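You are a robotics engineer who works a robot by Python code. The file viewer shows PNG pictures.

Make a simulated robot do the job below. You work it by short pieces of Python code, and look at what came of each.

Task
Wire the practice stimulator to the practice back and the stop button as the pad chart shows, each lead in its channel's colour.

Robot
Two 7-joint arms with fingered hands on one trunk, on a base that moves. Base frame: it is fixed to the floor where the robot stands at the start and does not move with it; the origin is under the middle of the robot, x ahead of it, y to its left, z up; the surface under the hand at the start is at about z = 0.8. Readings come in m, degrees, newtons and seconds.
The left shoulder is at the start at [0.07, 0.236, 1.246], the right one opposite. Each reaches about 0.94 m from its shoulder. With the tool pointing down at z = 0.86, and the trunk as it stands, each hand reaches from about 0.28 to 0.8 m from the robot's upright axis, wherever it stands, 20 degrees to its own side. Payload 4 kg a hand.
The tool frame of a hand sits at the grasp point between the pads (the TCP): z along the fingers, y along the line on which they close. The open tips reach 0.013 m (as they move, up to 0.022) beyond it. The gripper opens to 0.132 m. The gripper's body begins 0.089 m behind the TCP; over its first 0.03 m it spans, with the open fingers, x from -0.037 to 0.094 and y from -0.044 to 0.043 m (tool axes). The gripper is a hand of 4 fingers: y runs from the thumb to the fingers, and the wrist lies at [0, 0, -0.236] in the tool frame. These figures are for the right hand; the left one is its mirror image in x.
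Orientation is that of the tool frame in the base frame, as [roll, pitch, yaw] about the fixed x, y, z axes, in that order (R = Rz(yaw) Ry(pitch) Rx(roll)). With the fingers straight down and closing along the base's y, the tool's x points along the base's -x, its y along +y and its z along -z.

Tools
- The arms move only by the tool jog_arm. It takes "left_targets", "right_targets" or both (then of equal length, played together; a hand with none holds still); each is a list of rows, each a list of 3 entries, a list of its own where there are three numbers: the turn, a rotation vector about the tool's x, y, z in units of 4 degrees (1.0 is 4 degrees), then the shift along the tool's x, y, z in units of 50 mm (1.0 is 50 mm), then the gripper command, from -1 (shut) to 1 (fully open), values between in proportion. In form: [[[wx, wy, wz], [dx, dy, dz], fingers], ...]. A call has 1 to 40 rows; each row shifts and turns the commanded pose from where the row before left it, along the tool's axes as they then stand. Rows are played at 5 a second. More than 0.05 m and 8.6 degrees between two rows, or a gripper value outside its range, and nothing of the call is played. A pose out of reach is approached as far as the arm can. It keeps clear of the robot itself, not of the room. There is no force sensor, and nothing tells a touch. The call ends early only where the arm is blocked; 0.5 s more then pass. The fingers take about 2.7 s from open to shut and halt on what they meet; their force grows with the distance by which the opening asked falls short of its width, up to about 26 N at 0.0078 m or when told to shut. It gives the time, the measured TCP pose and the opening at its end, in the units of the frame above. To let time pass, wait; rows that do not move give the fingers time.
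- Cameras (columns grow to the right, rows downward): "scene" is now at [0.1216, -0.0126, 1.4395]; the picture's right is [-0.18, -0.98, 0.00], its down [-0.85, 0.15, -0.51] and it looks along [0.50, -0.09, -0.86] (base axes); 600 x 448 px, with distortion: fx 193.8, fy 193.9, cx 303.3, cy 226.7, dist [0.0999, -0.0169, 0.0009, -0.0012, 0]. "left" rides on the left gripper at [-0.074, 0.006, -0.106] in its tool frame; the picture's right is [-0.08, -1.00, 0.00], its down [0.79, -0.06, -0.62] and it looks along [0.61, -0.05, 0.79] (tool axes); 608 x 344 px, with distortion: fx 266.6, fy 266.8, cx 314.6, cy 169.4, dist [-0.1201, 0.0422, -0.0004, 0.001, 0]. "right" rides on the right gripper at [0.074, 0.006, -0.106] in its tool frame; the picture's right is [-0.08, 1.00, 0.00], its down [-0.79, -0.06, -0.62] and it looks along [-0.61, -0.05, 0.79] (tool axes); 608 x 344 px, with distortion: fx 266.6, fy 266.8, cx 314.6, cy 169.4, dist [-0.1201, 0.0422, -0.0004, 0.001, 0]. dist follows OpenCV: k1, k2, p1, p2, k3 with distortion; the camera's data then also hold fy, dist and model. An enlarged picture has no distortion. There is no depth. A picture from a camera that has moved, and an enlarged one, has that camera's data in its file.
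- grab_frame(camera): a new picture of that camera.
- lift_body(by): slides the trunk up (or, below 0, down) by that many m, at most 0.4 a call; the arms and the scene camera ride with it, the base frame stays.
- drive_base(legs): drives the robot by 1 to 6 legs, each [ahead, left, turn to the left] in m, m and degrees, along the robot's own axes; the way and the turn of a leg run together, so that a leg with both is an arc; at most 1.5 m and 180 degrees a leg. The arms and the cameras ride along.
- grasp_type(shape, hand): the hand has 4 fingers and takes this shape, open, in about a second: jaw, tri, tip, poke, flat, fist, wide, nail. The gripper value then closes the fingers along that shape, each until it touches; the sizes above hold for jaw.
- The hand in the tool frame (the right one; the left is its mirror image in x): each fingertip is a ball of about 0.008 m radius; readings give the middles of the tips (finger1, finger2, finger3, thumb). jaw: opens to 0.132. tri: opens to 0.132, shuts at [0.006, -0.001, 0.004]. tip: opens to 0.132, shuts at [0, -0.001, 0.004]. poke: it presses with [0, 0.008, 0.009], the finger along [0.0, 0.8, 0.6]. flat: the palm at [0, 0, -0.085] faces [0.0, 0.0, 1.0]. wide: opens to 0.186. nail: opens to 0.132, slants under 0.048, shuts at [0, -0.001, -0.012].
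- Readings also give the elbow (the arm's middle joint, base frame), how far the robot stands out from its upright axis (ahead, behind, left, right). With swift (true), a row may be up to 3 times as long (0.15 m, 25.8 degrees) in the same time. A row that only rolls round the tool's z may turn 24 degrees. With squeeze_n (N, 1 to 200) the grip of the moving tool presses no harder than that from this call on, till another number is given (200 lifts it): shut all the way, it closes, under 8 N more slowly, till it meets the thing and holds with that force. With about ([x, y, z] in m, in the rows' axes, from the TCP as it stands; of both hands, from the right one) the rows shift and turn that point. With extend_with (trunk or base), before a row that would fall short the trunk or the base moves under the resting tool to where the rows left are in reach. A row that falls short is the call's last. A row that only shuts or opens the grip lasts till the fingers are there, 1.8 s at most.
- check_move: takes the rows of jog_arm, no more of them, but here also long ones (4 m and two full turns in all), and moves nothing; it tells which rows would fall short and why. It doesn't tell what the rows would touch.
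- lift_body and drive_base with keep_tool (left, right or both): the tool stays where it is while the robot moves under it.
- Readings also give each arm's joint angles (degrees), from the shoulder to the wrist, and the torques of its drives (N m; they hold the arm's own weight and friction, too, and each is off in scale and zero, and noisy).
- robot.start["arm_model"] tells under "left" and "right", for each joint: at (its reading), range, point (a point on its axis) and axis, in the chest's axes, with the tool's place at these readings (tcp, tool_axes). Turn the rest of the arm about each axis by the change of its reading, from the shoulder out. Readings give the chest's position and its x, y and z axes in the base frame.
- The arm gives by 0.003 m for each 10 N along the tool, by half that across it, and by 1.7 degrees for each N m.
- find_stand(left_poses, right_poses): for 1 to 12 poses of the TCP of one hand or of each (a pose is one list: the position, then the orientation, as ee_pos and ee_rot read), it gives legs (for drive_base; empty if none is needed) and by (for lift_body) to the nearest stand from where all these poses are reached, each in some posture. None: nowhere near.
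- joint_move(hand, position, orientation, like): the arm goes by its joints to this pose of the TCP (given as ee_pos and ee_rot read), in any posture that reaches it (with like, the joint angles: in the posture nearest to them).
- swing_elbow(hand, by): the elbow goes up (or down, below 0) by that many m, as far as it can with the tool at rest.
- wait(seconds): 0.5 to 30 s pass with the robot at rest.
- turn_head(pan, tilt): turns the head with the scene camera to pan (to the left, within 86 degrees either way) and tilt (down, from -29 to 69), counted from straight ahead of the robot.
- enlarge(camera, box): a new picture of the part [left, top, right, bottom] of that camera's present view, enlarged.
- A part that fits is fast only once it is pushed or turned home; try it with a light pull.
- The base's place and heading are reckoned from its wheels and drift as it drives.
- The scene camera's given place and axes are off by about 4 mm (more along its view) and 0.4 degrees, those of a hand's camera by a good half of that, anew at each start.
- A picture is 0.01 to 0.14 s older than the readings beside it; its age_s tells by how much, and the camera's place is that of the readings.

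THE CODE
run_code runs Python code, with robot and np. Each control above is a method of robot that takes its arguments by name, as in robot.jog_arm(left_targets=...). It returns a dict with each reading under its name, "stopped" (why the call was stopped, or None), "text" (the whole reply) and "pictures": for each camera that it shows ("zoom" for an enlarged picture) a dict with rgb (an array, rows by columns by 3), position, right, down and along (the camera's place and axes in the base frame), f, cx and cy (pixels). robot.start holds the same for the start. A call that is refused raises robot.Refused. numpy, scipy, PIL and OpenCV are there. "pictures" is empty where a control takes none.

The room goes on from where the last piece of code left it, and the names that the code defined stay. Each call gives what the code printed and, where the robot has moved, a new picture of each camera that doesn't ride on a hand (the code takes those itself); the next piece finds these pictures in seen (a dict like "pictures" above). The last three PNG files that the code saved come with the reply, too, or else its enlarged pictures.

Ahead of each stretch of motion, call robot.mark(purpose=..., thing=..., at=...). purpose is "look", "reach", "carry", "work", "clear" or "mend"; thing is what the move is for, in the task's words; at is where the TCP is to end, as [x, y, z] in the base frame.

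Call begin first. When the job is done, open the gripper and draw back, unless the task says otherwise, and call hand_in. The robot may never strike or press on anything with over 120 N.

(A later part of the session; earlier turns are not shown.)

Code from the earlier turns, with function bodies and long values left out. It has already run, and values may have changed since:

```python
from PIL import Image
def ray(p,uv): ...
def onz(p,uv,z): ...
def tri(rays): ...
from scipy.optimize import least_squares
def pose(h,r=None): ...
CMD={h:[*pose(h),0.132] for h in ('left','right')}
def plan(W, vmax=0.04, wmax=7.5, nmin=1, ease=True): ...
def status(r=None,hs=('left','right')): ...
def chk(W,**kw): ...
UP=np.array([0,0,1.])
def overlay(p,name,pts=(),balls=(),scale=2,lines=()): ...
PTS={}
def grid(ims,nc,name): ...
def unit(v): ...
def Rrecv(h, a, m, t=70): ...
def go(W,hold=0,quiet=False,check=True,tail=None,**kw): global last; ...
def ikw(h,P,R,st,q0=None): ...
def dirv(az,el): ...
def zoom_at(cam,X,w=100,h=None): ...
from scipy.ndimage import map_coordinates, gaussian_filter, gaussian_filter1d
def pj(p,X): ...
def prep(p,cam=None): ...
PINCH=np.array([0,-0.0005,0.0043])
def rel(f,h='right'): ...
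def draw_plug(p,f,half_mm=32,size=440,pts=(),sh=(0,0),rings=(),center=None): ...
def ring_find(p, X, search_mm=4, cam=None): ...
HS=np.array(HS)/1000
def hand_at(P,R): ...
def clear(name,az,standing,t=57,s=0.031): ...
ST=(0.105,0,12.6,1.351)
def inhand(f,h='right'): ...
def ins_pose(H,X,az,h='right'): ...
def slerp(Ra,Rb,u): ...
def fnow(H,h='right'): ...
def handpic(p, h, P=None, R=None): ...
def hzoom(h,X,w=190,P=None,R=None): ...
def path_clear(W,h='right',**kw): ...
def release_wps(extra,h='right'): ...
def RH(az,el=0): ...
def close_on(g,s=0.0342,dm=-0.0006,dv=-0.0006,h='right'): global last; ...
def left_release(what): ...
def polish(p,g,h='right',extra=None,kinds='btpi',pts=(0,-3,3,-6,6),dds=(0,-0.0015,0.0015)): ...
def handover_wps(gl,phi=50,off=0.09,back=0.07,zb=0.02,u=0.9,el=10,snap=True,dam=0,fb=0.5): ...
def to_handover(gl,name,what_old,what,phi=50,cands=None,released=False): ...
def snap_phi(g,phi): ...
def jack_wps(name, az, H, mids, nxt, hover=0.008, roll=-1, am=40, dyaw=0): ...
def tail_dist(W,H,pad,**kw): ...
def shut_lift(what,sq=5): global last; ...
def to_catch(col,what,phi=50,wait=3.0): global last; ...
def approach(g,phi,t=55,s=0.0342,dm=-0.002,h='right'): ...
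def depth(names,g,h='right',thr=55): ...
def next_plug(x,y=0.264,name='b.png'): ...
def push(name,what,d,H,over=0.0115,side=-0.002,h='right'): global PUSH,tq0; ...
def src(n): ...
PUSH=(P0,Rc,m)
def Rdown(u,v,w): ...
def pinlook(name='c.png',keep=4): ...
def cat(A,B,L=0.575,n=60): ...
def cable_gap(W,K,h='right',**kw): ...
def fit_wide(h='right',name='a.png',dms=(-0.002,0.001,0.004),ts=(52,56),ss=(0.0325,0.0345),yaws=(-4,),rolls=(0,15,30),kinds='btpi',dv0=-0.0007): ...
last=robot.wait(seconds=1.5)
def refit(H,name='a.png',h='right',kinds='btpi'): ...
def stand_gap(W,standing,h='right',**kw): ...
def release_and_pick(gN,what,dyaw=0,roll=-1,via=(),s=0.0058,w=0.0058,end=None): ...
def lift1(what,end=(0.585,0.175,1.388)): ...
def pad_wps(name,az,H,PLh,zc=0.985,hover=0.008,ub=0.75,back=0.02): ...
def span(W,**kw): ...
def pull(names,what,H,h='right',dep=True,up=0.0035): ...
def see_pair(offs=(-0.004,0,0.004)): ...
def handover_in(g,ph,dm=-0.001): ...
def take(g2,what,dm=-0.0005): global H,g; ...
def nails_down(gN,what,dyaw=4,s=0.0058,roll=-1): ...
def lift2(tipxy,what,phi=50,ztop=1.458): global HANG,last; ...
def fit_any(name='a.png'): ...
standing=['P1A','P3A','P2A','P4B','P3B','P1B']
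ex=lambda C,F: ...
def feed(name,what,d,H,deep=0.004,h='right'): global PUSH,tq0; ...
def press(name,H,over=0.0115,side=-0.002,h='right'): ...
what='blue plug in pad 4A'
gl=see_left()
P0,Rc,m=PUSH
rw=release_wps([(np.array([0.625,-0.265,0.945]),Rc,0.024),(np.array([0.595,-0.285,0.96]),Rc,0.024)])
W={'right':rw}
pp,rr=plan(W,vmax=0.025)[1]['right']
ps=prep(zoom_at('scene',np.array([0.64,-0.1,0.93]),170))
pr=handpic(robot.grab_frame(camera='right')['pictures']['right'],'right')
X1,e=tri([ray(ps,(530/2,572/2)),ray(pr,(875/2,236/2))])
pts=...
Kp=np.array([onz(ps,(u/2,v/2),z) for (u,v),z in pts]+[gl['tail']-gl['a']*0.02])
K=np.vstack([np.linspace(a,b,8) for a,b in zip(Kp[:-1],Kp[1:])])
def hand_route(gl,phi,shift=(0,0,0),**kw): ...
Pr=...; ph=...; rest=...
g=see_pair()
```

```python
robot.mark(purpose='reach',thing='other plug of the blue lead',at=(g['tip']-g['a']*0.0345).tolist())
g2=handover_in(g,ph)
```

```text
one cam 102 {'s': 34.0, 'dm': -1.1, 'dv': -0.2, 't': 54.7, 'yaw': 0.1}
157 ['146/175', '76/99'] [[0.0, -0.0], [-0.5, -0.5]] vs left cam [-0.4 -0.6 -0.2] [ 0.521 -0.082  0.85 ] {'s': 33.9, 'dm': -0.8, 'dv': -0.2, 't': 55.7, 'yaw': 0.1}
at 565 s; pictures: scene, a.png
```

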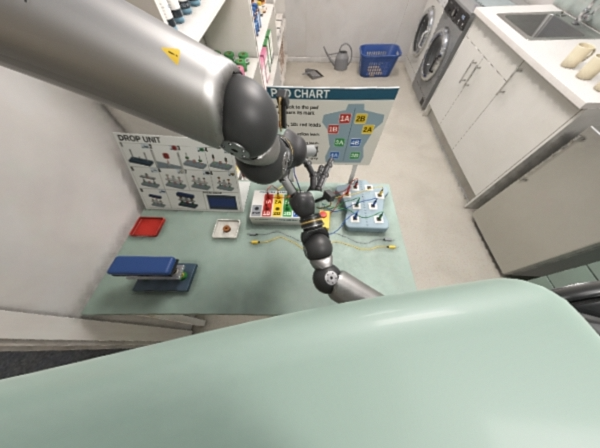

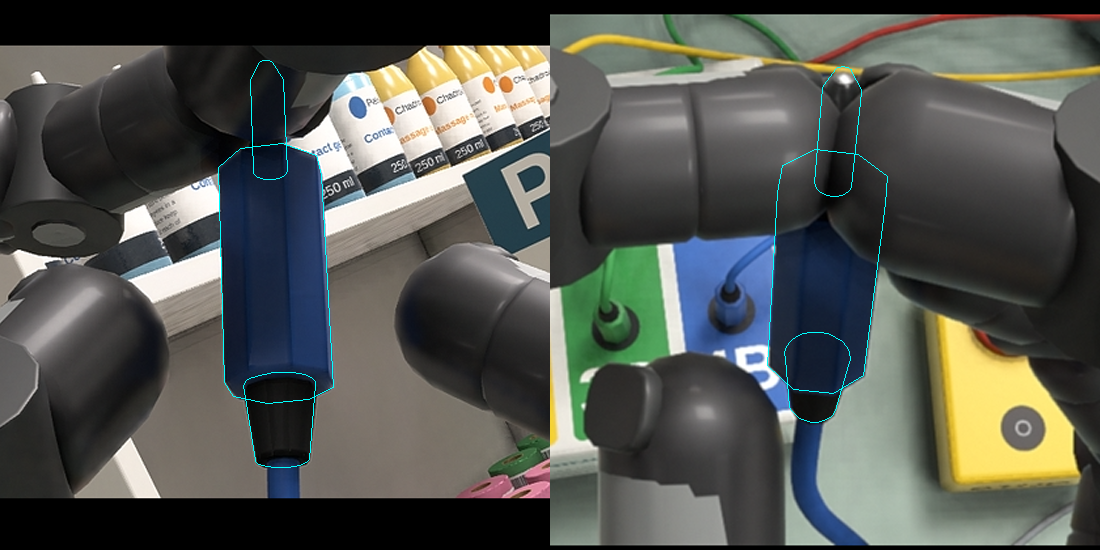

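```python
close_on(g2,s=0.034,dm=-0.0007,dv=-0.0004); g=fit_any(); H=inhand(g); print(last['right_fingertips'])
```

```text
shift [-0.1  0.2 -0. ]
t 567.0 w 0.008
[(76, 55.4), (75, 54.3), (75, 53.9), (75, 55.7)] b63/82 t33/36 p10/18 i31/35  {'s': 33.3, 'dm': -0.8, 'dv': -0.2, 't': 55.4, 'yaw': -0.7}
[(48, 60.4), (47, 52.3), (46, 52.3), (44, 57.5)] b43/58 t14/18 p11/15 i30/33  {'s': 34.4, 'dm': 2.6, 'dv': -0.7, 't': 60.4, 'yaw': -1.2}
[[0.0226, 0.0887, -0.0017], [-0.0001, 0.0102, 0.0045], [-0.0227, 0.0801, 0.003], [0.0006, -0.0133, 0.0035]]
at 567 s; pictures: scene, a.png
```

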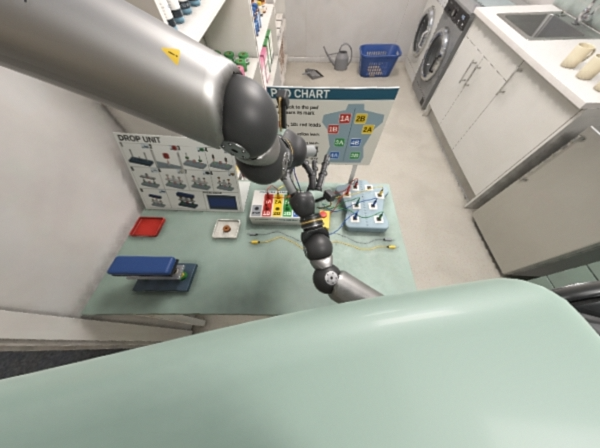

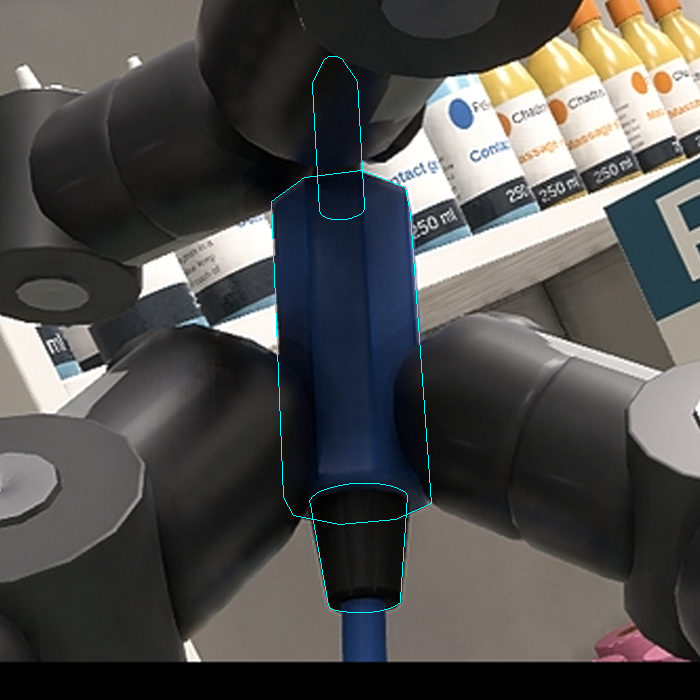

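```python
left_release('other plug of the blue lead'); g=refit(H); H=inhand(g)
tipN,tailN=next_plug(0.577,y=0.258)
standing=['J1A','J2A','J3A','J4B','J3B','J1B']
for az in (-50,-35,-20,-5,10,25,40,55): print(az,np.round(clear('J4A',az,standing,t=55,s=0.034)))
overlay(hzoom('left',PTS['J4A']+UP*0.02,130),'c.png',pts=[PTS['J4A']])
```

```text
88 b66/77 t32/36 p30/44 i22/35  {'s': 33.2, 'dm': -0.7, 'dv': -0.2, 't': 55.5, 'yaw': -2.2}
next 59 b58/58 t14/14 p0/0 i0/0  [0.5762 0.2616 0.8052] [-0.075  0.997 -0.   ]
-50 [18. 21. 43.]
-35 [23. 26. 43.]
-20 [18. 12. 44.]
-5 [15.  0. 44.]
10 [12.  3. 44.]
25 [ 4. -4. 43.]
40 [ 6. -2. 38.]
55 [-5. -3. 26.]
at 569 s; pictures: scene, a.png, b.png, c.png
```

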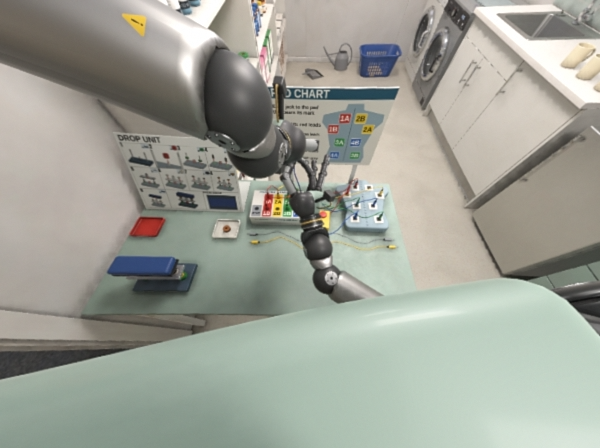

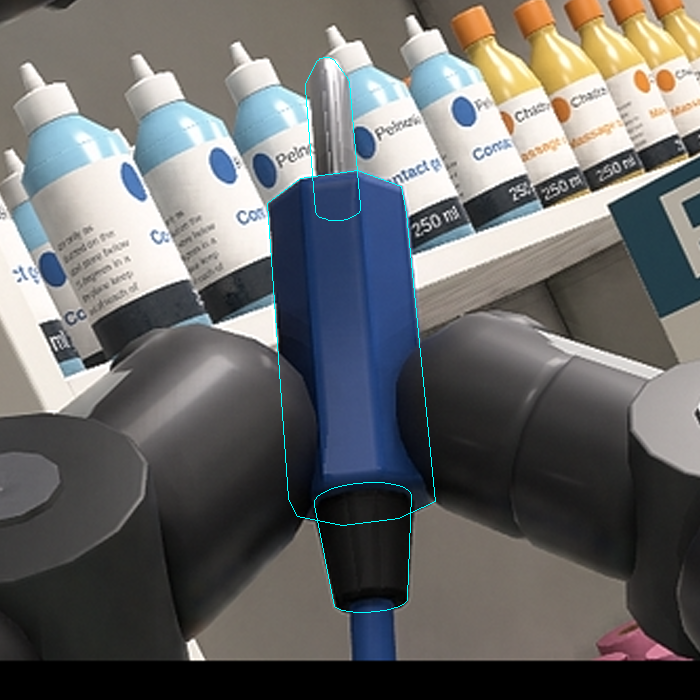

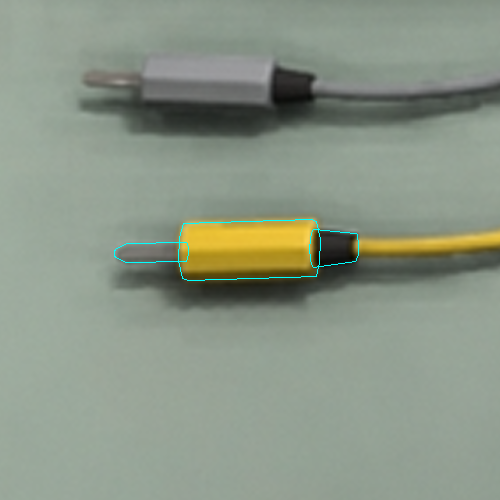

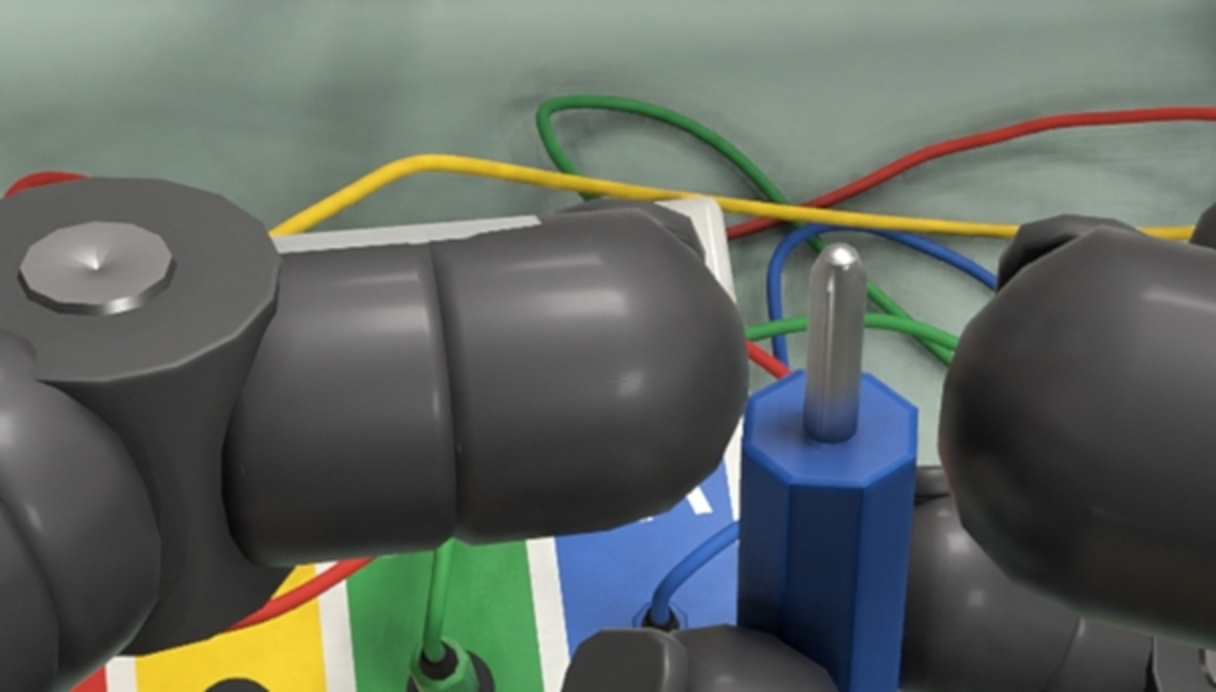

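```python
Pc=CMD['right'][0]
mids=[(Pc+[0.025,-0.03,-0.005],0.25),((0.735,-0.03,1.235),1.0),((0.80,-0.04,1.22),1.5),((0.82,-0.04,1.09),1.7),((0.81,0.0,0.995),1.95)]
W=jack_wps('J4A',-20,H,mids,(tipN,tailN),dyaw=4,hover=0.03)
PJ,RJ,_=W['right'][-1]; W['right'][-2]=(PJ+[0.015,-0.015,0.03],RJ,0); W['right'][-1]=(PJ+[0.012,0,0],RJ,0)
W['left']=[(P,R,0.0058 if k>0 else w) for k,(P,R,w) in enumerate(W['left'])]
kw=dict(vmax=0.048,wmax=8.4)
path_clear(W,**kw); tail_dist(W,H,'P4A',**kw); r=chk(W,**kw); stand_gap(W,standing,**kw); print(HS[np.argsort(HS[:,2])[:4]])
```

```text
max x 1.0 min z 0.911 hands gap 29 rows 36
tail to tail max 0.391
36 rows: right hand would fall short: row 28 (row 28: the arm is stretched; short by 0.024 m and 3.0 degrees; another posture of the arm reaches the last pose; with extend_with the robot looks for a place from which the rows are in reach)
left fingertips at the last pose, as now bent (base frame): [[0.471, 0.268, 0.849], [0.562, 0.258, 0.846], [0.482, 0.223, 0.845], [0.589, 0.263, 0.848]]
right fingertips at the last pose, as now bent (base frame): [[0.72, 0.007, 0.914], [0.787, 0.055, 0.918], [0.718, 0.05, 0.935], [0.808, 0.061, 0.918]]
gap to standing plugs and their cable bows [303, 306, 302, 298, 294, 272, 232, 195, 173, 155, 137, 120, 102, 65, 39, 25]
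[[ 0.      0.     -0.29    0.055 ]
 [ 0.      0.     -0.2765  0.055 ]
 [ 0.      0.     -0.263   0.055 ]
 [ 0.      0.     -0.2495  0.055 ]]
at 569 s; pictures: scene
```

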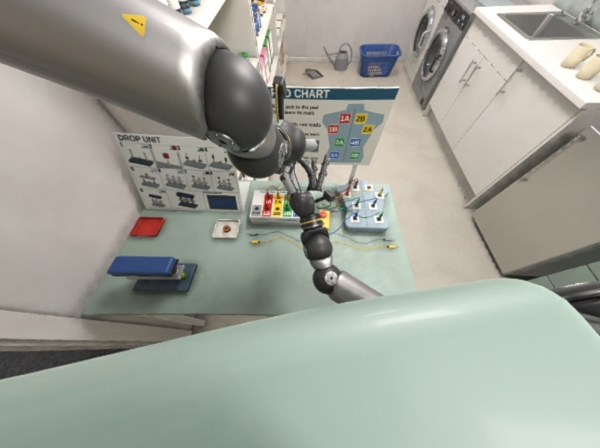

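```python
Rm=Rrecv('right',dirv(130,10),dirv(40,0),56); Rc=CMD['right'][1]
R30=ins_pose(H,PTS['J4A'],30)[1]; R5=ins_pose(H,PTS['J4A'],5)[1]
for azf in (-20,-12):
    PJ,RJ=ins_pose(H,PTS['J4A']+[0.012,0,0.03],azf)
    rw=[(Pc+[0.025,-0.03,-0.005],slerp(Rc,Rm,0.25),0),(np.array([0.735,-0.03,1.24]),Rm,0),(np.array([0.795,-0.04,1.21]),slerp(Rm,R30,0.55),0),(np.array([0.825,-0.04,1.09]),R30,0),(np.array([0.815,-0.01,0.995]),slerp(R30,RJ,0.35),0),(PJ+[0.005,-0.015,0.03],slerp(R30,RJ,0.85),0),(PJ,RJ,0)]
    W={'right':rw,'left':W['left']}
    print(azf); 
    try:
        path_clear(W,**kw); tail_dist(W,H,'P4A',**kw); r=chk(W,**kw); stand_gap(W,standing,**kw)
    except Exception as e: print(e)
    for dz in (0,-0.06): print(ikw('right',PJ+[-0.012,0,dz],RJ,ST,q0=[89,25,-125,85,-20,2,-20]))
```

```text
-20
max x 0.913 min z 0.911 hands gap 30 rows 37
tail to tail max 0.39
37 rows: every row is in reach
left fingertips at the last pose, as now bent (base frame): [[0.471, 0.268, 0.849], [0.562, 0.258, 0.847], [0.482, 0.223, 0.845], [0.589, 0.262, 0.848]]
right fingertips at the last pose, as now bent (base frame): [[0.72, 0.008, 0.914], [0.787, 0.055, 0.917], [0.717, 0.05, 0.934], [0.808, 0.061, 0.918]]
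gap to standing plugs and their cable bows [287, 280, 271, 259, 245, 230, 209, 176, 143, 104, 83, 74, 65, 54, 36, 25]
(array([  82.6881,   11.2215, -120.4518,   34.8849,  -46.2411,   52.5298,  -54.8283]), np.float64(3.3173624462535334e-13))
(array([  75.5106,    5.7654, -130.9333,   23.8558,  -30.2537,   59.8618,  -45.1452]), np.float64(3.9452780411e-13))
-12
max x 0.891 min z 0.911 hands gap 30 rows 36
tail to tail max 0.39
36 rows: every row is in reach
left fingertips at the last pose, as now bent (base frame): [[0.471, 0.268, 0.849], [0.562, 0.258, 0.846], [0.481, 0.223, 0.845], [0.589, 0.262, 0.848]]
right fingertips at the last pose, as now bent (base frame): [[0.714, 0.019, 0.913], [0.787, 0.056, 0.917], [0.718, 0.061, 0.934], [0.809, 0.059, 0.918]]
gap to standing plugs and their cable bows [293, 286, 279, 269, 257, 242, 226, 202, 169, 133, 94, 76, 64, 50, 35, 22]
(array([  81.7764,   18.3719, -110.3964,   45.7703,  -47.6902,   39.4325,  -49.1373]), np.float64(1.4106413080857582e-13))
(array([  75.4662,   11.9763, -114.9951,   33.0538,  -42.3295,   44.5691,  -50.693 ]), np.float64(2.554409674161965e-13))
at 569 s; pictures: scene
```

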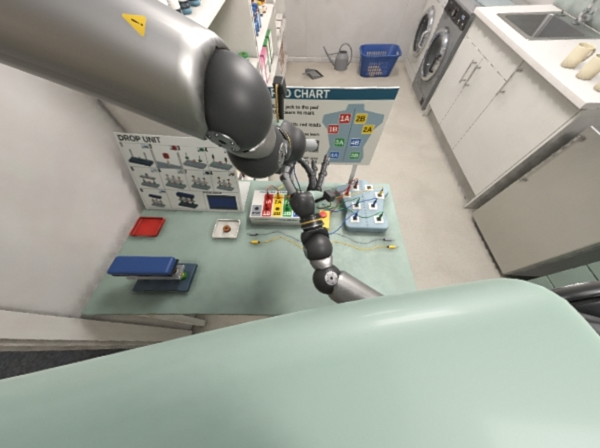

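```python
PJ,RJ=ins_pose(H,PTS['J4A']+[0.012,0,0.03],-15)
rw=[(Pc+[0.025,-0.03,-0.005],slerp(Rc,Rm,0.25),0),(np.array([0.735,-0.03,1.24]),Rm,0),(np.array([0.795,-0.04,1.21]),slerp(Rm,R30,0.55),0),(np.array([0.825,-0.04,1.09]),R30,0),(np.array([0.815,-0.01,0.995]),slerp(R30,RJ,0.35),0),(PJ+[0.005,-0.015,0.03],slerp(R30,RJ,0.85),0),(PJ,RJ,0)]
W={'right':rw,'left':W['left']}; path_clear(W,**kw)
what='blue plug to jack 4A'
robot.mark(purpose='carry',thing=what,at=PJ.tolist())
go(W,quiet=True,**kw); print(last['t'],last['right_joint angles'],last['right_grip_width'])
g=refit(H,name=None); H=inhand(g)
pr=handpic(robot.grab_frame(camera='right')['pictures']['right'],'right'); overlay(pr,'a.png',pts=[PTS['J4A']])
zr=hzoom('right',PTS['J4A']+UP*0.01,220); overlay(zr,'b.png',pts=[PTS['J4A']])
ps=prep(zoom_at('scene',np.array([0.74,-0.04,0.85]),140)); overlay(ps,'c.png')
```

```text
max x 0.899 min z 0.911 hands gap 30 rows 36
577.7 [87.2, 14.6, -134.0, 45.4, -21.4, 51.4, -28.7] 0.0074
95 b67/73 t32/35 p33/53 i30/36  {'s': 34.1, 'dm': -2.8, 'dv': 0.2, 't': 55.0, 'yaw': -2.6}
at 578 s; pictures: scene, a.png, b.png, c.png
```

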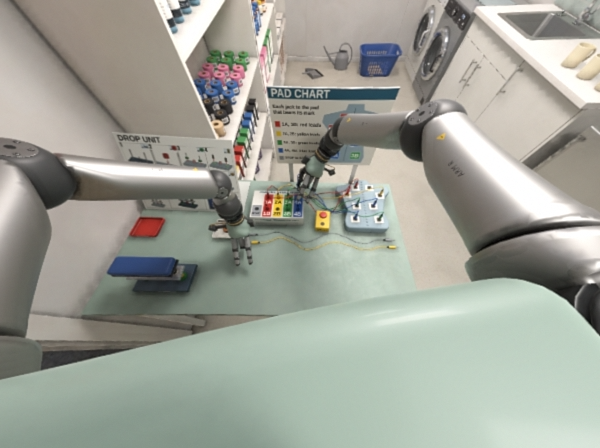

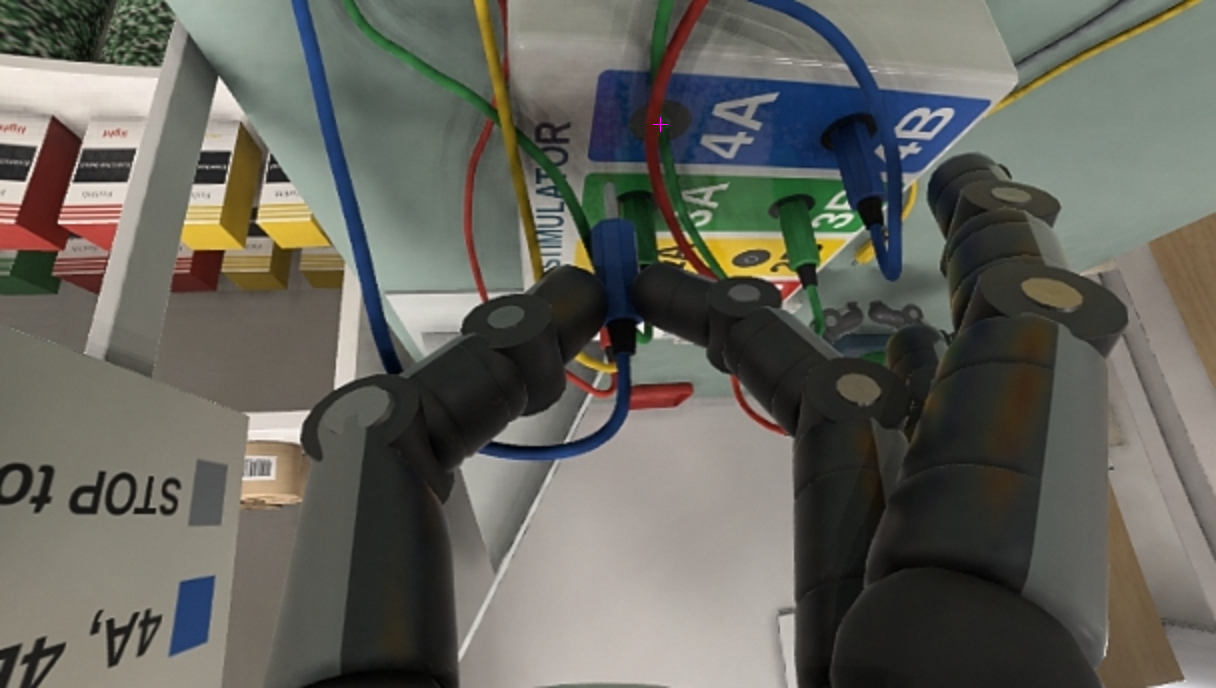

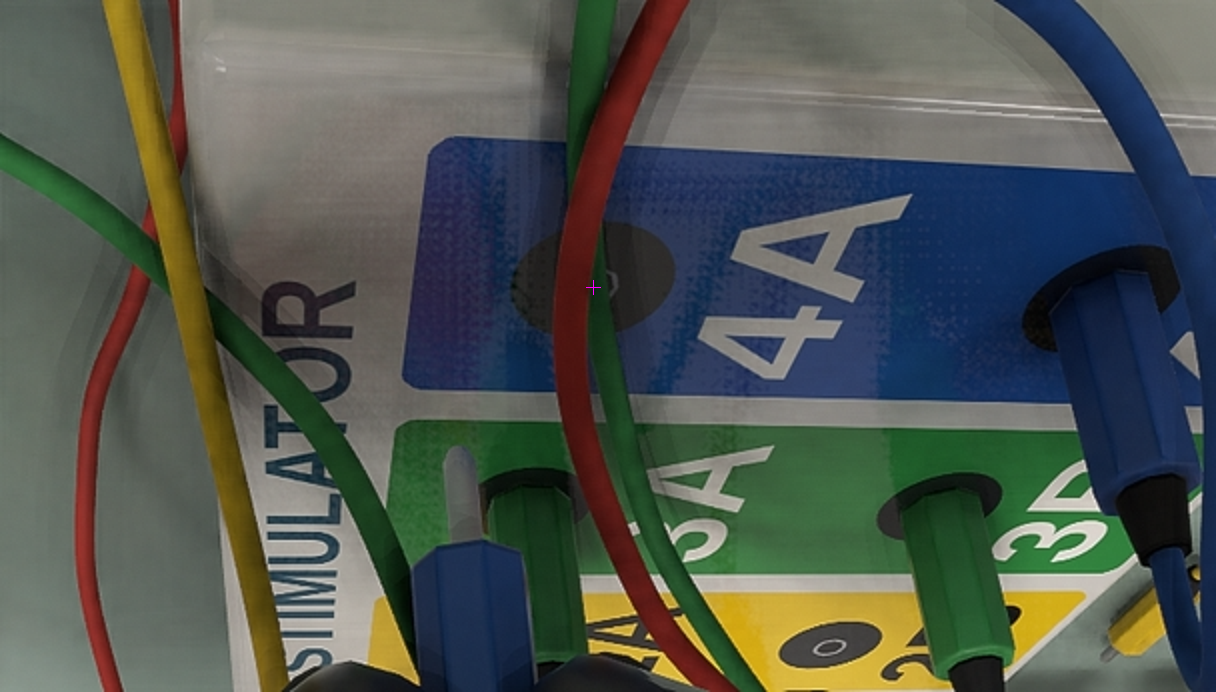

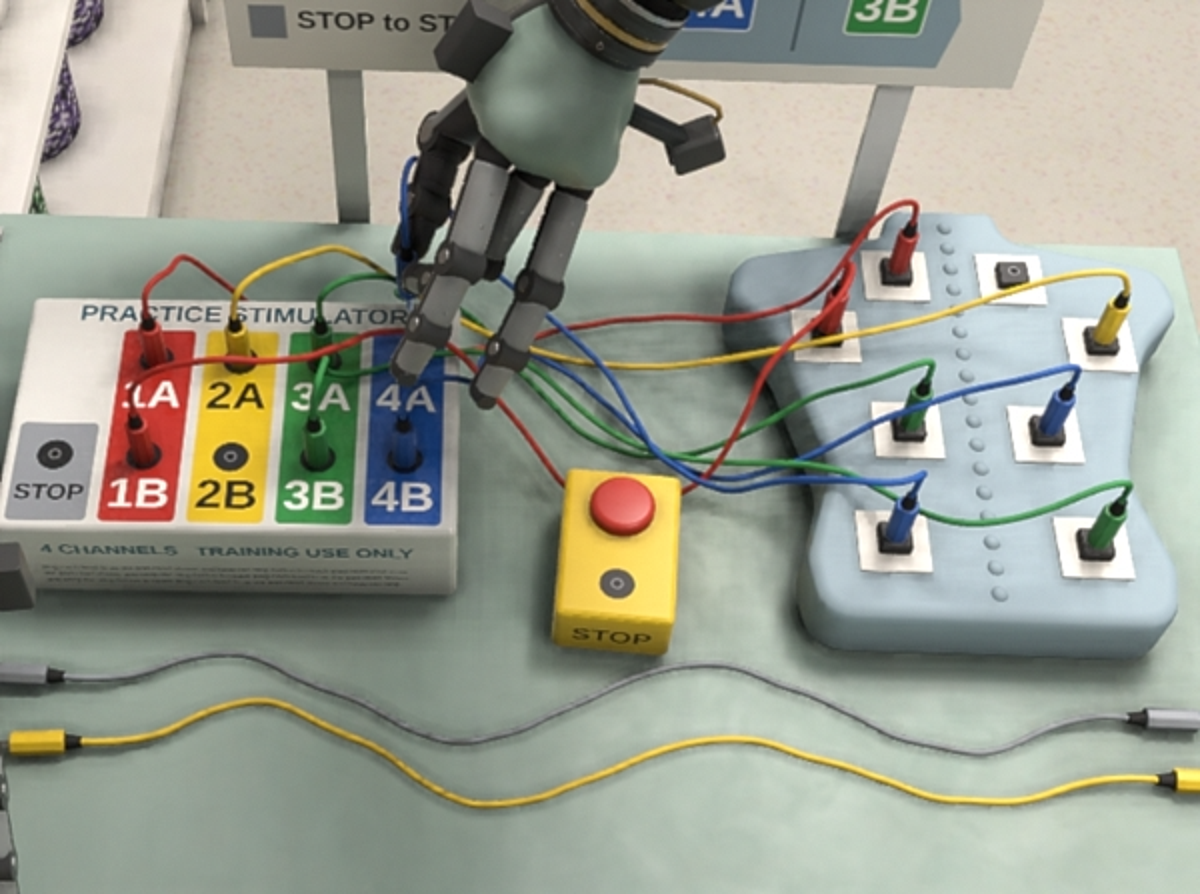

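```python
def disc_fit(p,X,r=0.009,mask=None,thr=None):
    # centre of a jack's black disc from its visible rim
    from scipy.ndimage import map_coordinates
    im=gaussian_filter(p['rgb'].astype(np.float32),(0.6,0.6,0)); th=np.radians(np.arange(0,360,5)); U=np.c_[np.cos(th),np.sin(th),0*th]; c=X.copy()
    for rng in (0.003,0.0015,0.0008):
        s=np.linspace(-rng,rng,41); E=[]
        for u in U:
            uv=pj(p,c+np.outer(r+s,u)); v=np.stack([map_coordinates(im[...,k],[uv[:,1],uv[:,0]],order=1) for k in range(3)],1)
            sat=v.max(1)-v.min(1); gr=np.gradient(sat); k=np.argmax(gr)
            if gr[k]>0.5 and sat[:max(1,k-8)].mean()<14 and 2<k<38: E.append(c+(r+s[k])*u)
        E=np.array(E); sol=least_squares(lambda x:(np.linalg.norm(E[:,:2]-x[:2],axis=1)-x[2])/0.0002,np.r_[c[:2],r],loss='cauchy',x_scale=0.001); c=np.r_[sol.x[:2],X[2]]
    return c,sol.x[2],len(E)
p=hzoom('right',PTS['J4A'],102); c4,r4,n4=disc_fit(p,PTS['J4A']); print('J4A',((c4-PTS['J4A'])*1000).round(1),r4,n4)
p2=hzoom('right',PTS['J2B'],102); c2,r2,n2=disc_fit(p2,PTS['J2B']); print('J2B',((c2-PTS['J2B'])*1000).round(1),r2,n2)
uv,sc=ring_find(p2,PTS['J2B'],6); print(sc,((onz(p2,uv,PTS['J2B'][2])-PTS['J2B'])*1000).round(1))
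grid([draw_plug(p,None,half_mm=12,size=450,rings=[c4],center=c4),draw_plug(p2,None,half_mm=12,size=450,rings=[c2],center=c2)],2,'a.png')
o=p['position']; rays=[(PTS['J4A'],unit(c4-o)),(PTS['J2B'],unit(c2-o))]
s=least_squares(lambda x:np.concatenate([np.cross(d,X+x-o)/0.0002 for X,d in rays]),np.zeros(3),x_scale=0.001); print((s.x*1000).round(1),np.sqrt(np.diag(np.linalg.inv(s.jac.T@s.jac)))*1000)
Xj=PTS['J4A']+s.x; f=fnow(H); print('tip->ring',((Xj-f['tip'])*1000).round(1))
```

```text
J4A [ 0.3 -0.7  0. ] 0.009105017163985669 55
J2B [ 1.  -2.4  0. ] 0.00896221867917223 29
90.0 [ 0.8 -1.8  0. ]
[-0.5  0.8 -1.6] [0.3501 0.7521 0.5385]
tip->ring [-17.7   1.9 -23.9]
at 578 s; pictures: a.png
```

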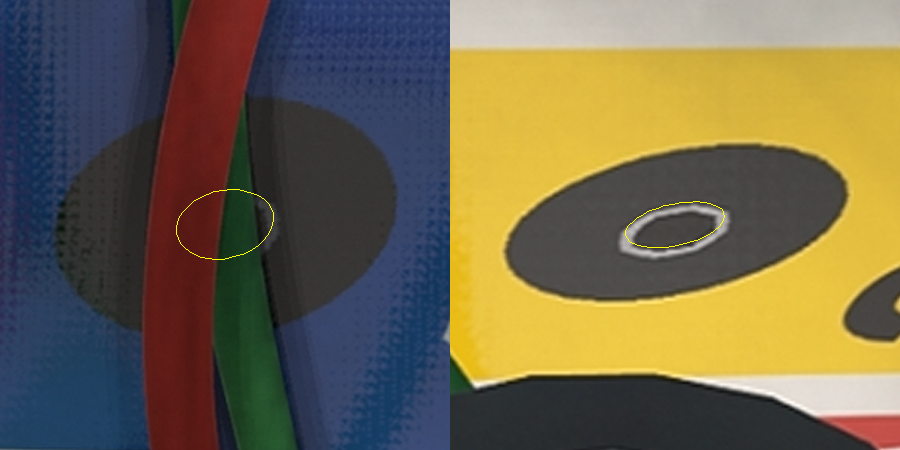

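```python
Pc,Rc,_=CMD['right']; tgt=Pc+np.array([-0.006,0.0019,-0.0215])
robot.mark(purpose='reach',thing='green cable lying over jack 4A',at=tgt.tolist())
go({'right':[(tgt,Rc,0)]},vmax=0.009,quiet=True)
g=refit(H,name=None); H=inhand(g)
def look4(name='a.png',half=22):
    p=hzoom('right',PTS['J4A']+UP*0.006,130); q=dict(p,rgb=(np.clip(p['rgb']/255.*1.6,0,1)**0.7*255).astype(np.uint8))
    f=fnow(H); draw_plug(q,f,half_mm=half,size=800,center=PTS['J4A']+UP*0.006,rings=[PTS['J4A']]).save(name); return p
p=look4(); c4,r4,n4=disc_fit(p,PTS['J4A']); print(((c4-fnow(H)['tip'])*1000).round(1),r4,n4)
Image.fromarray(robot.grab_frame(camera='right')['pictures']['right']['rgb']).resize((1216,688),Image.LANCZOS).save('b.png')
```

```text
81 b59/79 t32/36 p30/45 i16/24  {'s': 34.8, 'dm': -5.5, 'dv': 0.4, 't': 52.4, 'yaw': -2.5}
[-9.5 -2.3  0.9] 0.009041786840539842 46
at 579 s; pictures: scene, a.png, b.png
```

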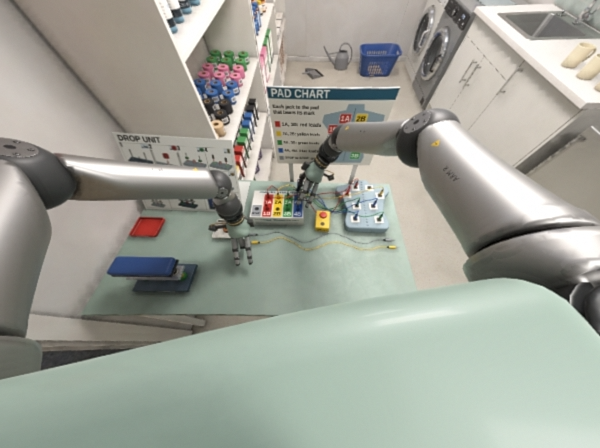

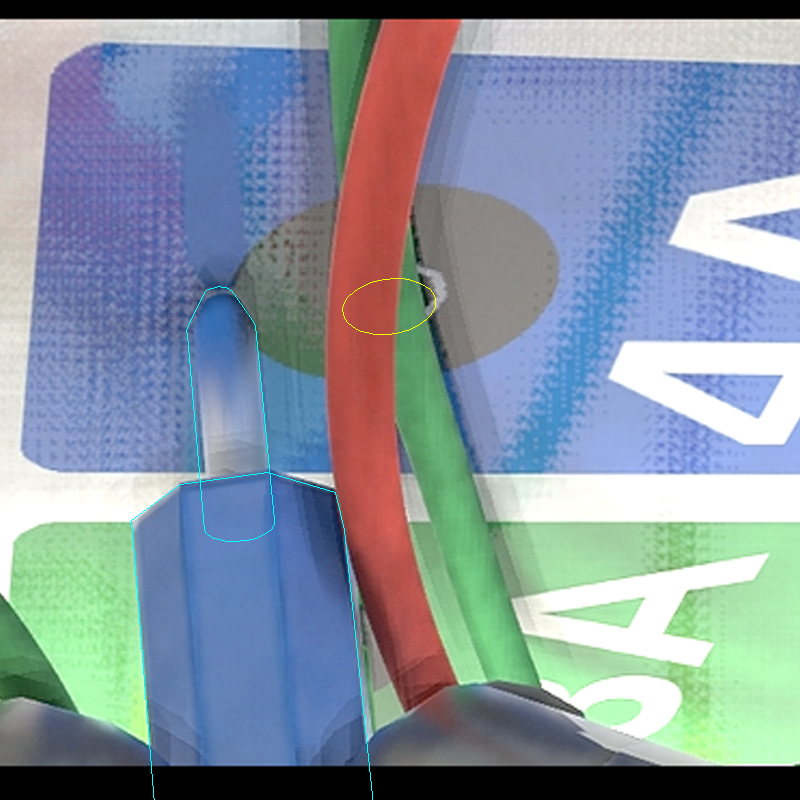

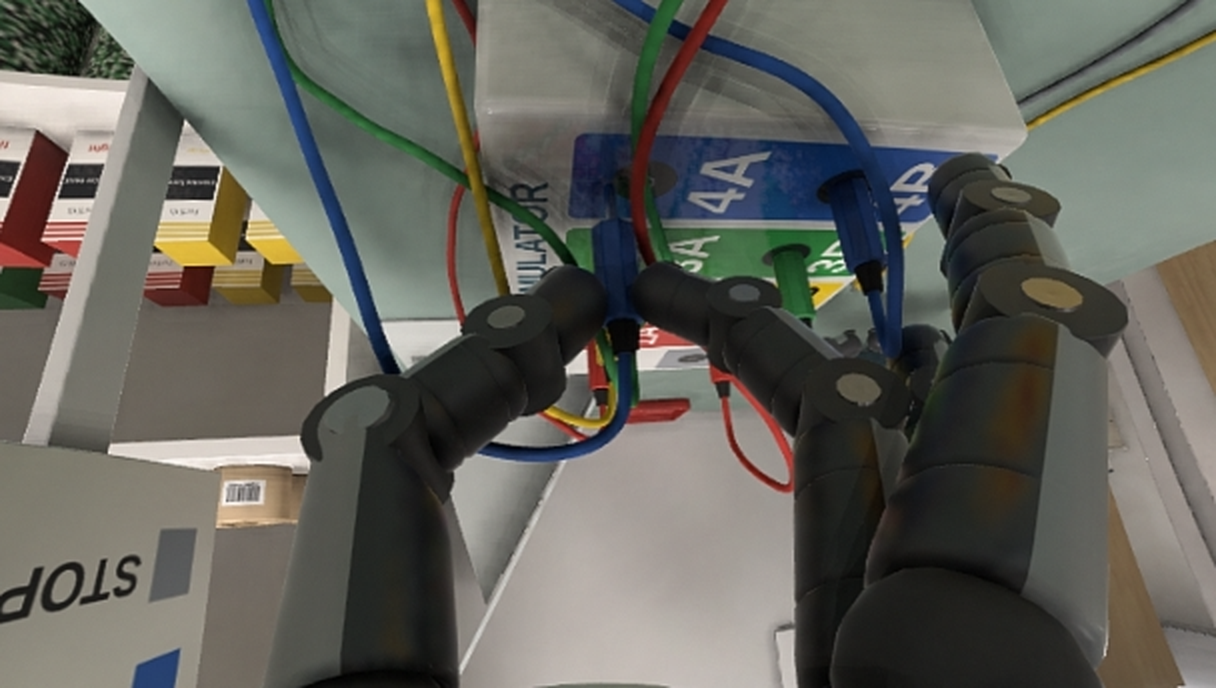

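```python
status(hs=['right'])
P,R=pose('right'); p=hzoom('right',P+R@PINCH+R@np.array([0.57,0,0.82])*0.010,200)
ex=lambda C,F:np.r_[(C-g['C'])/0.005,np.cross(F[:,2],g['a'])/0.1]
o=polish(p,g,'right',ex,'btpi',pts=(0,-2,2,-4,4),dds=(0,-0.0015,0.0015,-0.003))
for x in o[:20:2]: print(round(x['score']),end=' '); rel(x)
q=dict(p,rgb=(np.clip(p['rgb']/255.*1.6,0,1)**0.7*255).astype(np.uint8))
draw_plug(q,o[0],size=800,half_mm=28).save('a.png')
```

```text
t 578.7 stopped None chest [0.1069, 0.001, 1.3525]
right [0.7907 0.0572 0.899 ] err mm [ 3.5 -3.8 -7.4] deg [-0.8  0.2 -0.7] w 0.0074 q [85.0, 14.3, -133.7, 44.8, -20.5, 50.0, -29.2]
    tips [[22.7, 76.4, 4.3], [-0.1, 10.2, 4.5], [-22.9, 77.0, 4.0], [-0.1, -12.5, 2.2]] tq [24.9, -0.8, 3.73, -3.29, 0.86, 0.48, 0.17]
80 {'s': 34.9, 'dm': -5.6, 'dv': 0.5, 't': 52.5, 'yaw': -2.5}
80 {'s': 35.1, 'dm': -5.1, 'dv': 0.4, 't': 54.3, 'yaw': -2.6}
80 {'s': 35.0, 'dm': -5.5, 'dv': 0.4, 't': 52.9, 'yaw': -2.5}
79 {'s': 35.1, 'dm': -5.1, 'dv': 0.4, 't': 54.3, 'yaw': -2.6}
79 {'s': 35.1, 'dm': -5.1, 'dv': 0.4, 't': 54.3, 'yaw': -2.6}
79 {'s': 35.1, 'dm': -5.2, 'dv': 0.4, 't': 54.3, 'yaw': -2.6}
79 {'s': 35.1, 'dm': -5.2, 'dv': 0.4, 't': 54.3, 'yaw': -2.6}
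79 {'s': 35.1, 'dm': -5.1, 'dv': 0.4, 't': 54.3, 'yaw': -2.6}
77 {'s': 34.7, 'dm': -5.9, 'dv': 0.5, 't': 51.1, 'yaw': -2.5}
75 {'s': 34.4, 'dm': -6.6, 'dv': 0.5, 't': 47.8, 'yaw': -2.3}
at 579 s; pictures: a.png
```

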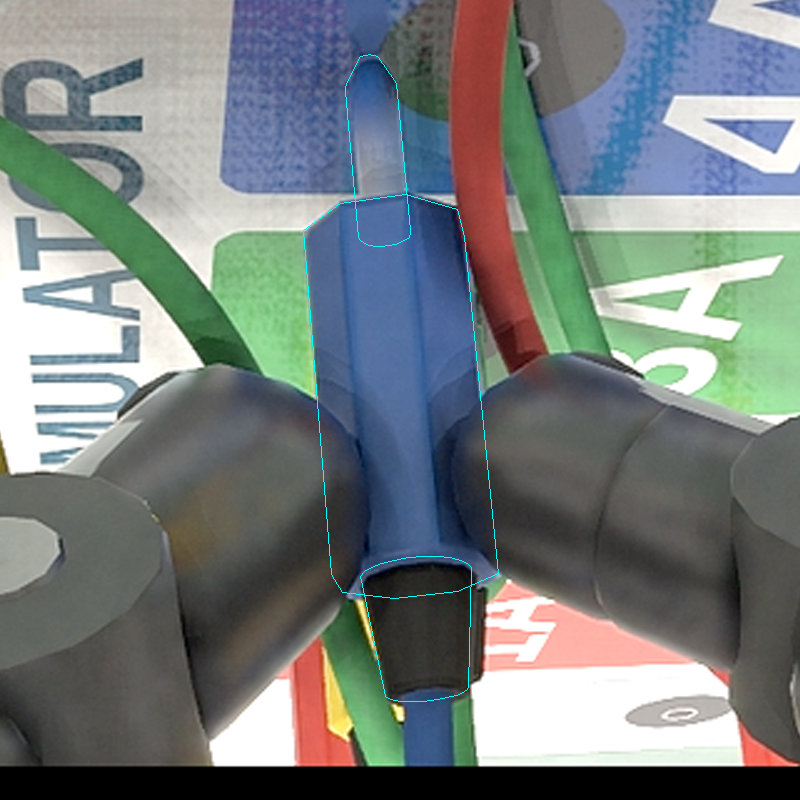

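```python
Pc,Rc,_=CMD['right']; J0=Pc+np.array([-0.0095,-0.0023,0.0])
pts_=[(0.003,0.0045,0.0009),(-0.016,0.0045,0.0009),(-0.0165,0.0045,0.001),(-0.005,0.002,0.003),(0,0,0.003)]
X,r=hand_at(J0+[-0.0165,0.0045,-0.006],Rc); print('gap to 4B plug at the far end of the sweep',((np.hypot(np.linalg.norm(X[:,:2]-PTS['J4B'][:2],axis=1),np.maximum(0,X[:,2]-PTS['J4B'][2]-0.034))-r-0.0055).min()*1000).round(1))
robot.mark(purpose='work',thing='green cable lying over jack 4A',at=(J0+pts_[1]).tolist())
go({'right':[(J0+np.array(q),Rc,0) for q in pts_]},vmax=0.008,ease=False,quiet=True); print(last['t'],last['right_grip_width'],last['right_fingertips'])
g=refit(H,name='c.png'); H=inhand(g); p=look4()
```

```text
gap to 4B plug at the far end of the sweep 10.3
580.4 0.0074 [[0.0227, 0.0764, 0.0043], [-0.0001, 0.0102, 0.0045], [-0.0229, 0.077, 0.004], [-0.0001, -0.0125, 0.0022]]
72 b52/71 t28/33 p15/23 i28/37  {'s': 34.0, 'dm': -2.6, 'dv': 0.2, 't': 56.5, 'yaw': -3.1}
at 580 s; pictures: scene, c.png, a.png
```

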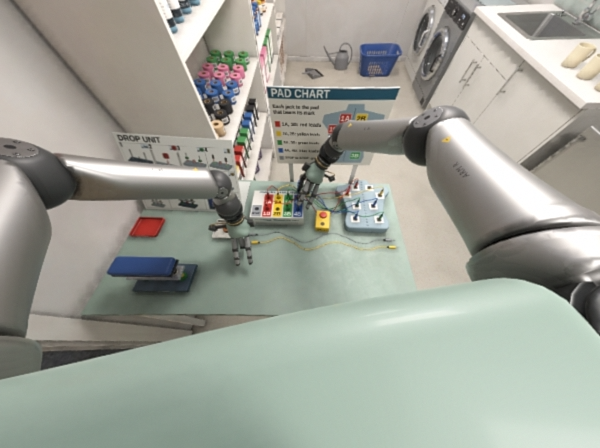

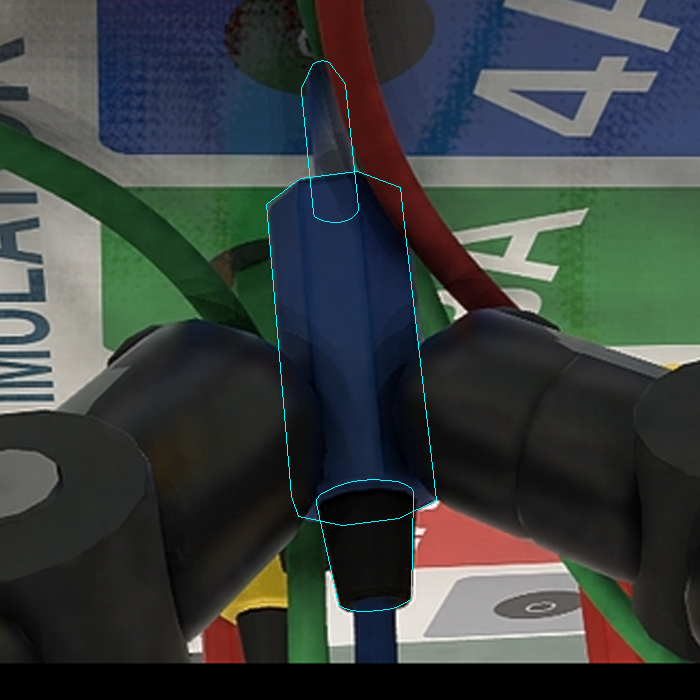

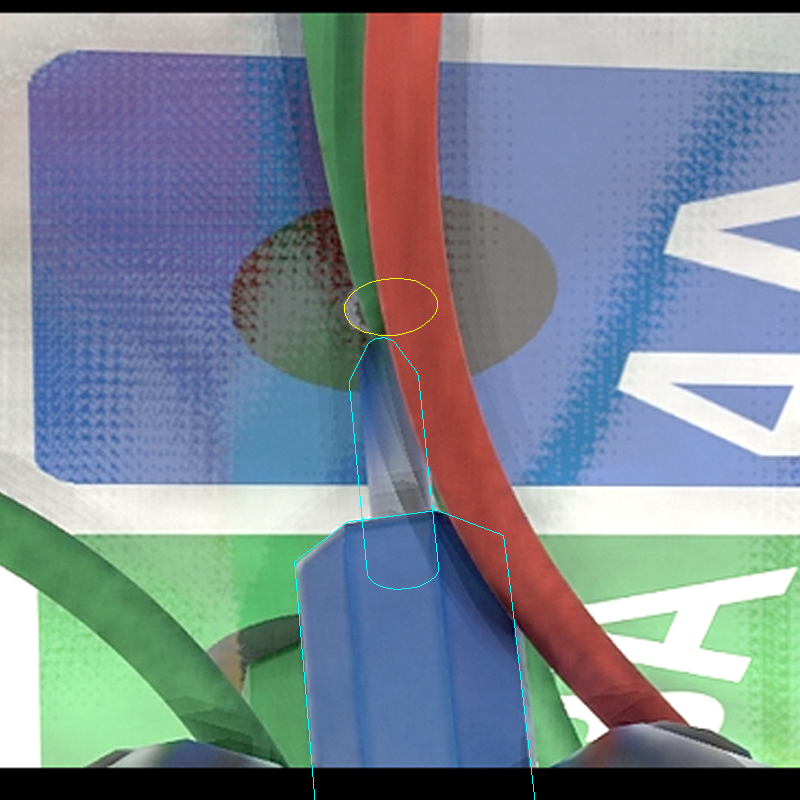

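```python
pr=handpic(robot.grab_frame(camera='right')['pictures']['right'],'right')
f=fnow(H); c4,r4,n4=disc_fit(p,PTS['J4A']); print('disc',c4,'tip',f['tip'],((c4-f['tip'])*1000).round(1))
path=[(0.012,0,0.004),(0.016,-0.04,0.004),(0.016,-0.042,-0.008),(-0.026,-0.042,-0.008),(0.004,-0.04,-0.008),(0.004,-0.038,0.004),(0,0,0.003)]
overlay(pr,'a.png',pts=[c4+np.array(q) for q in path]+[c4+np.array([x,-0.03,0]) for x in (-0.04,0.03)])
zr=hzoom('right',c4+[-0.005,-0.025,0],260); overlay(zr,'b.png',pts=[c4+np.array([x,y,0]) for x in (-0.04,-0.02,0.02,0.03) for y in (-0.02,-0.03,-0.04)])
```

```text
disc [0.7805 0.0614 0.8611] tip [0.7816 0.0608 0.8647] [-1.1  0.6 -3.6]
at 580 s; pictures: a.png, b.png
```

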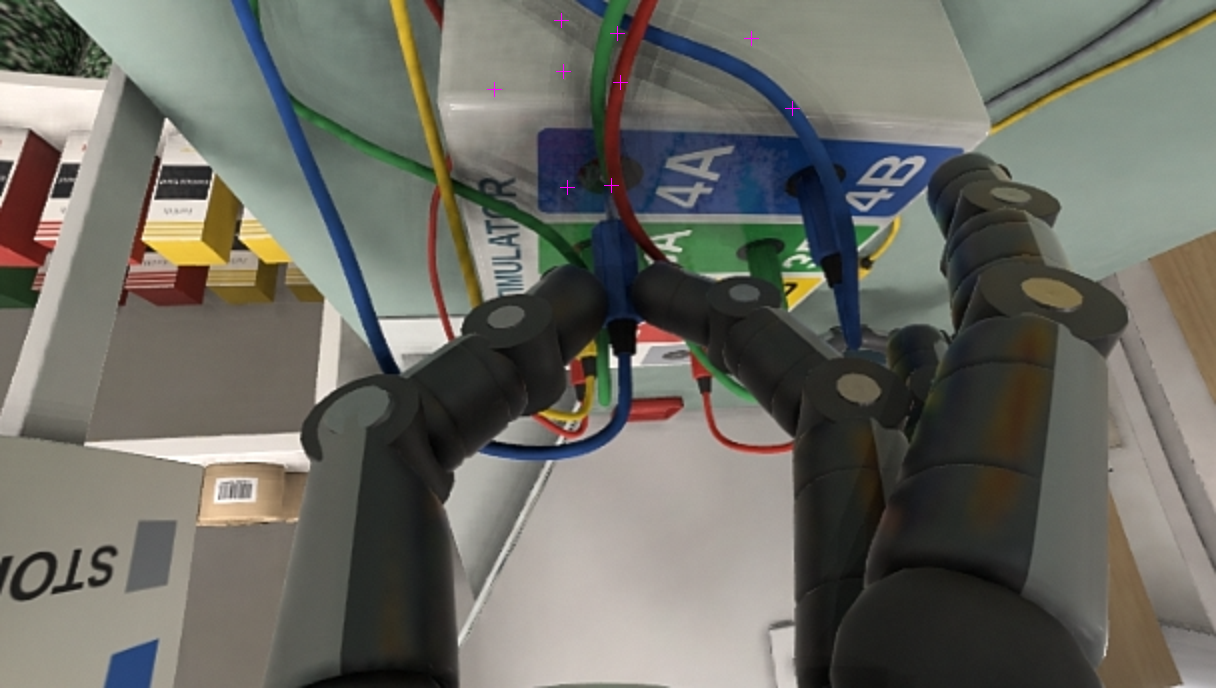

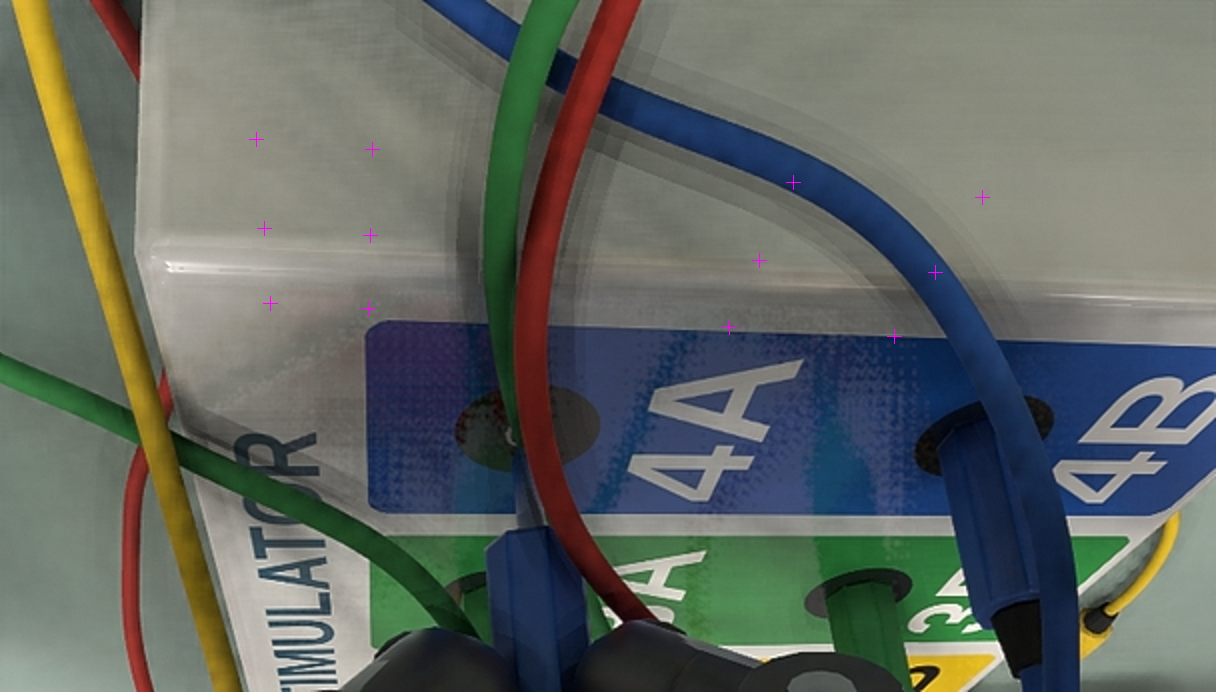

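```python
Pc,Rc,_=CMD['right']; J0=Pc+(c4-f['tip'])
path=[(0.012,-0.006,0.006),(0.016,-0.036,0.005),(0.014,-0.037,-0.007),(-0.028,-0.038,-0.007),(-0.029,-0.038,-0.007),(-0.006,-0.037,-0.004),(0.002,-0.034,0.006),(0.002,-0.008,0.006),(0,0,0.004)]
robot.mark(purpose='work',thing='green cable lying over jack 4A',at=(J0+path[3]).tolist())
go({'right':[(J0+np.array(q),Rc,0) for q in path]},vmax=0.012,ease=False,quiet=True); print(last['t'],last['right_grip_width'],last['right_fingertips'])
g=refit(H,name='c.png'); H=inhand(g); p=look4()
Image.fromarray(robot.grab_frame(camera='right')['pictures']['right']['rgb']).resize((1216,688),Image.LANCZOS).save('b.png')
```

```text
583.9 0.0079 [[0.0227, 0.0764, 0.0043], [-0.0001, 0.0102, 0.0045], [-0.0229, 0.077, 0.004], [-0.0001, -0.0125, 0.0022]]
97 b67/80 t36/38 p34/47 i29/39  {'s': 34.2, 'dm': -4.7, 'dv': 0.3, 't': 51.0, 'yaw': -2.8}
at 584 s; pictures: scene, c.png, a.png, b.png
```

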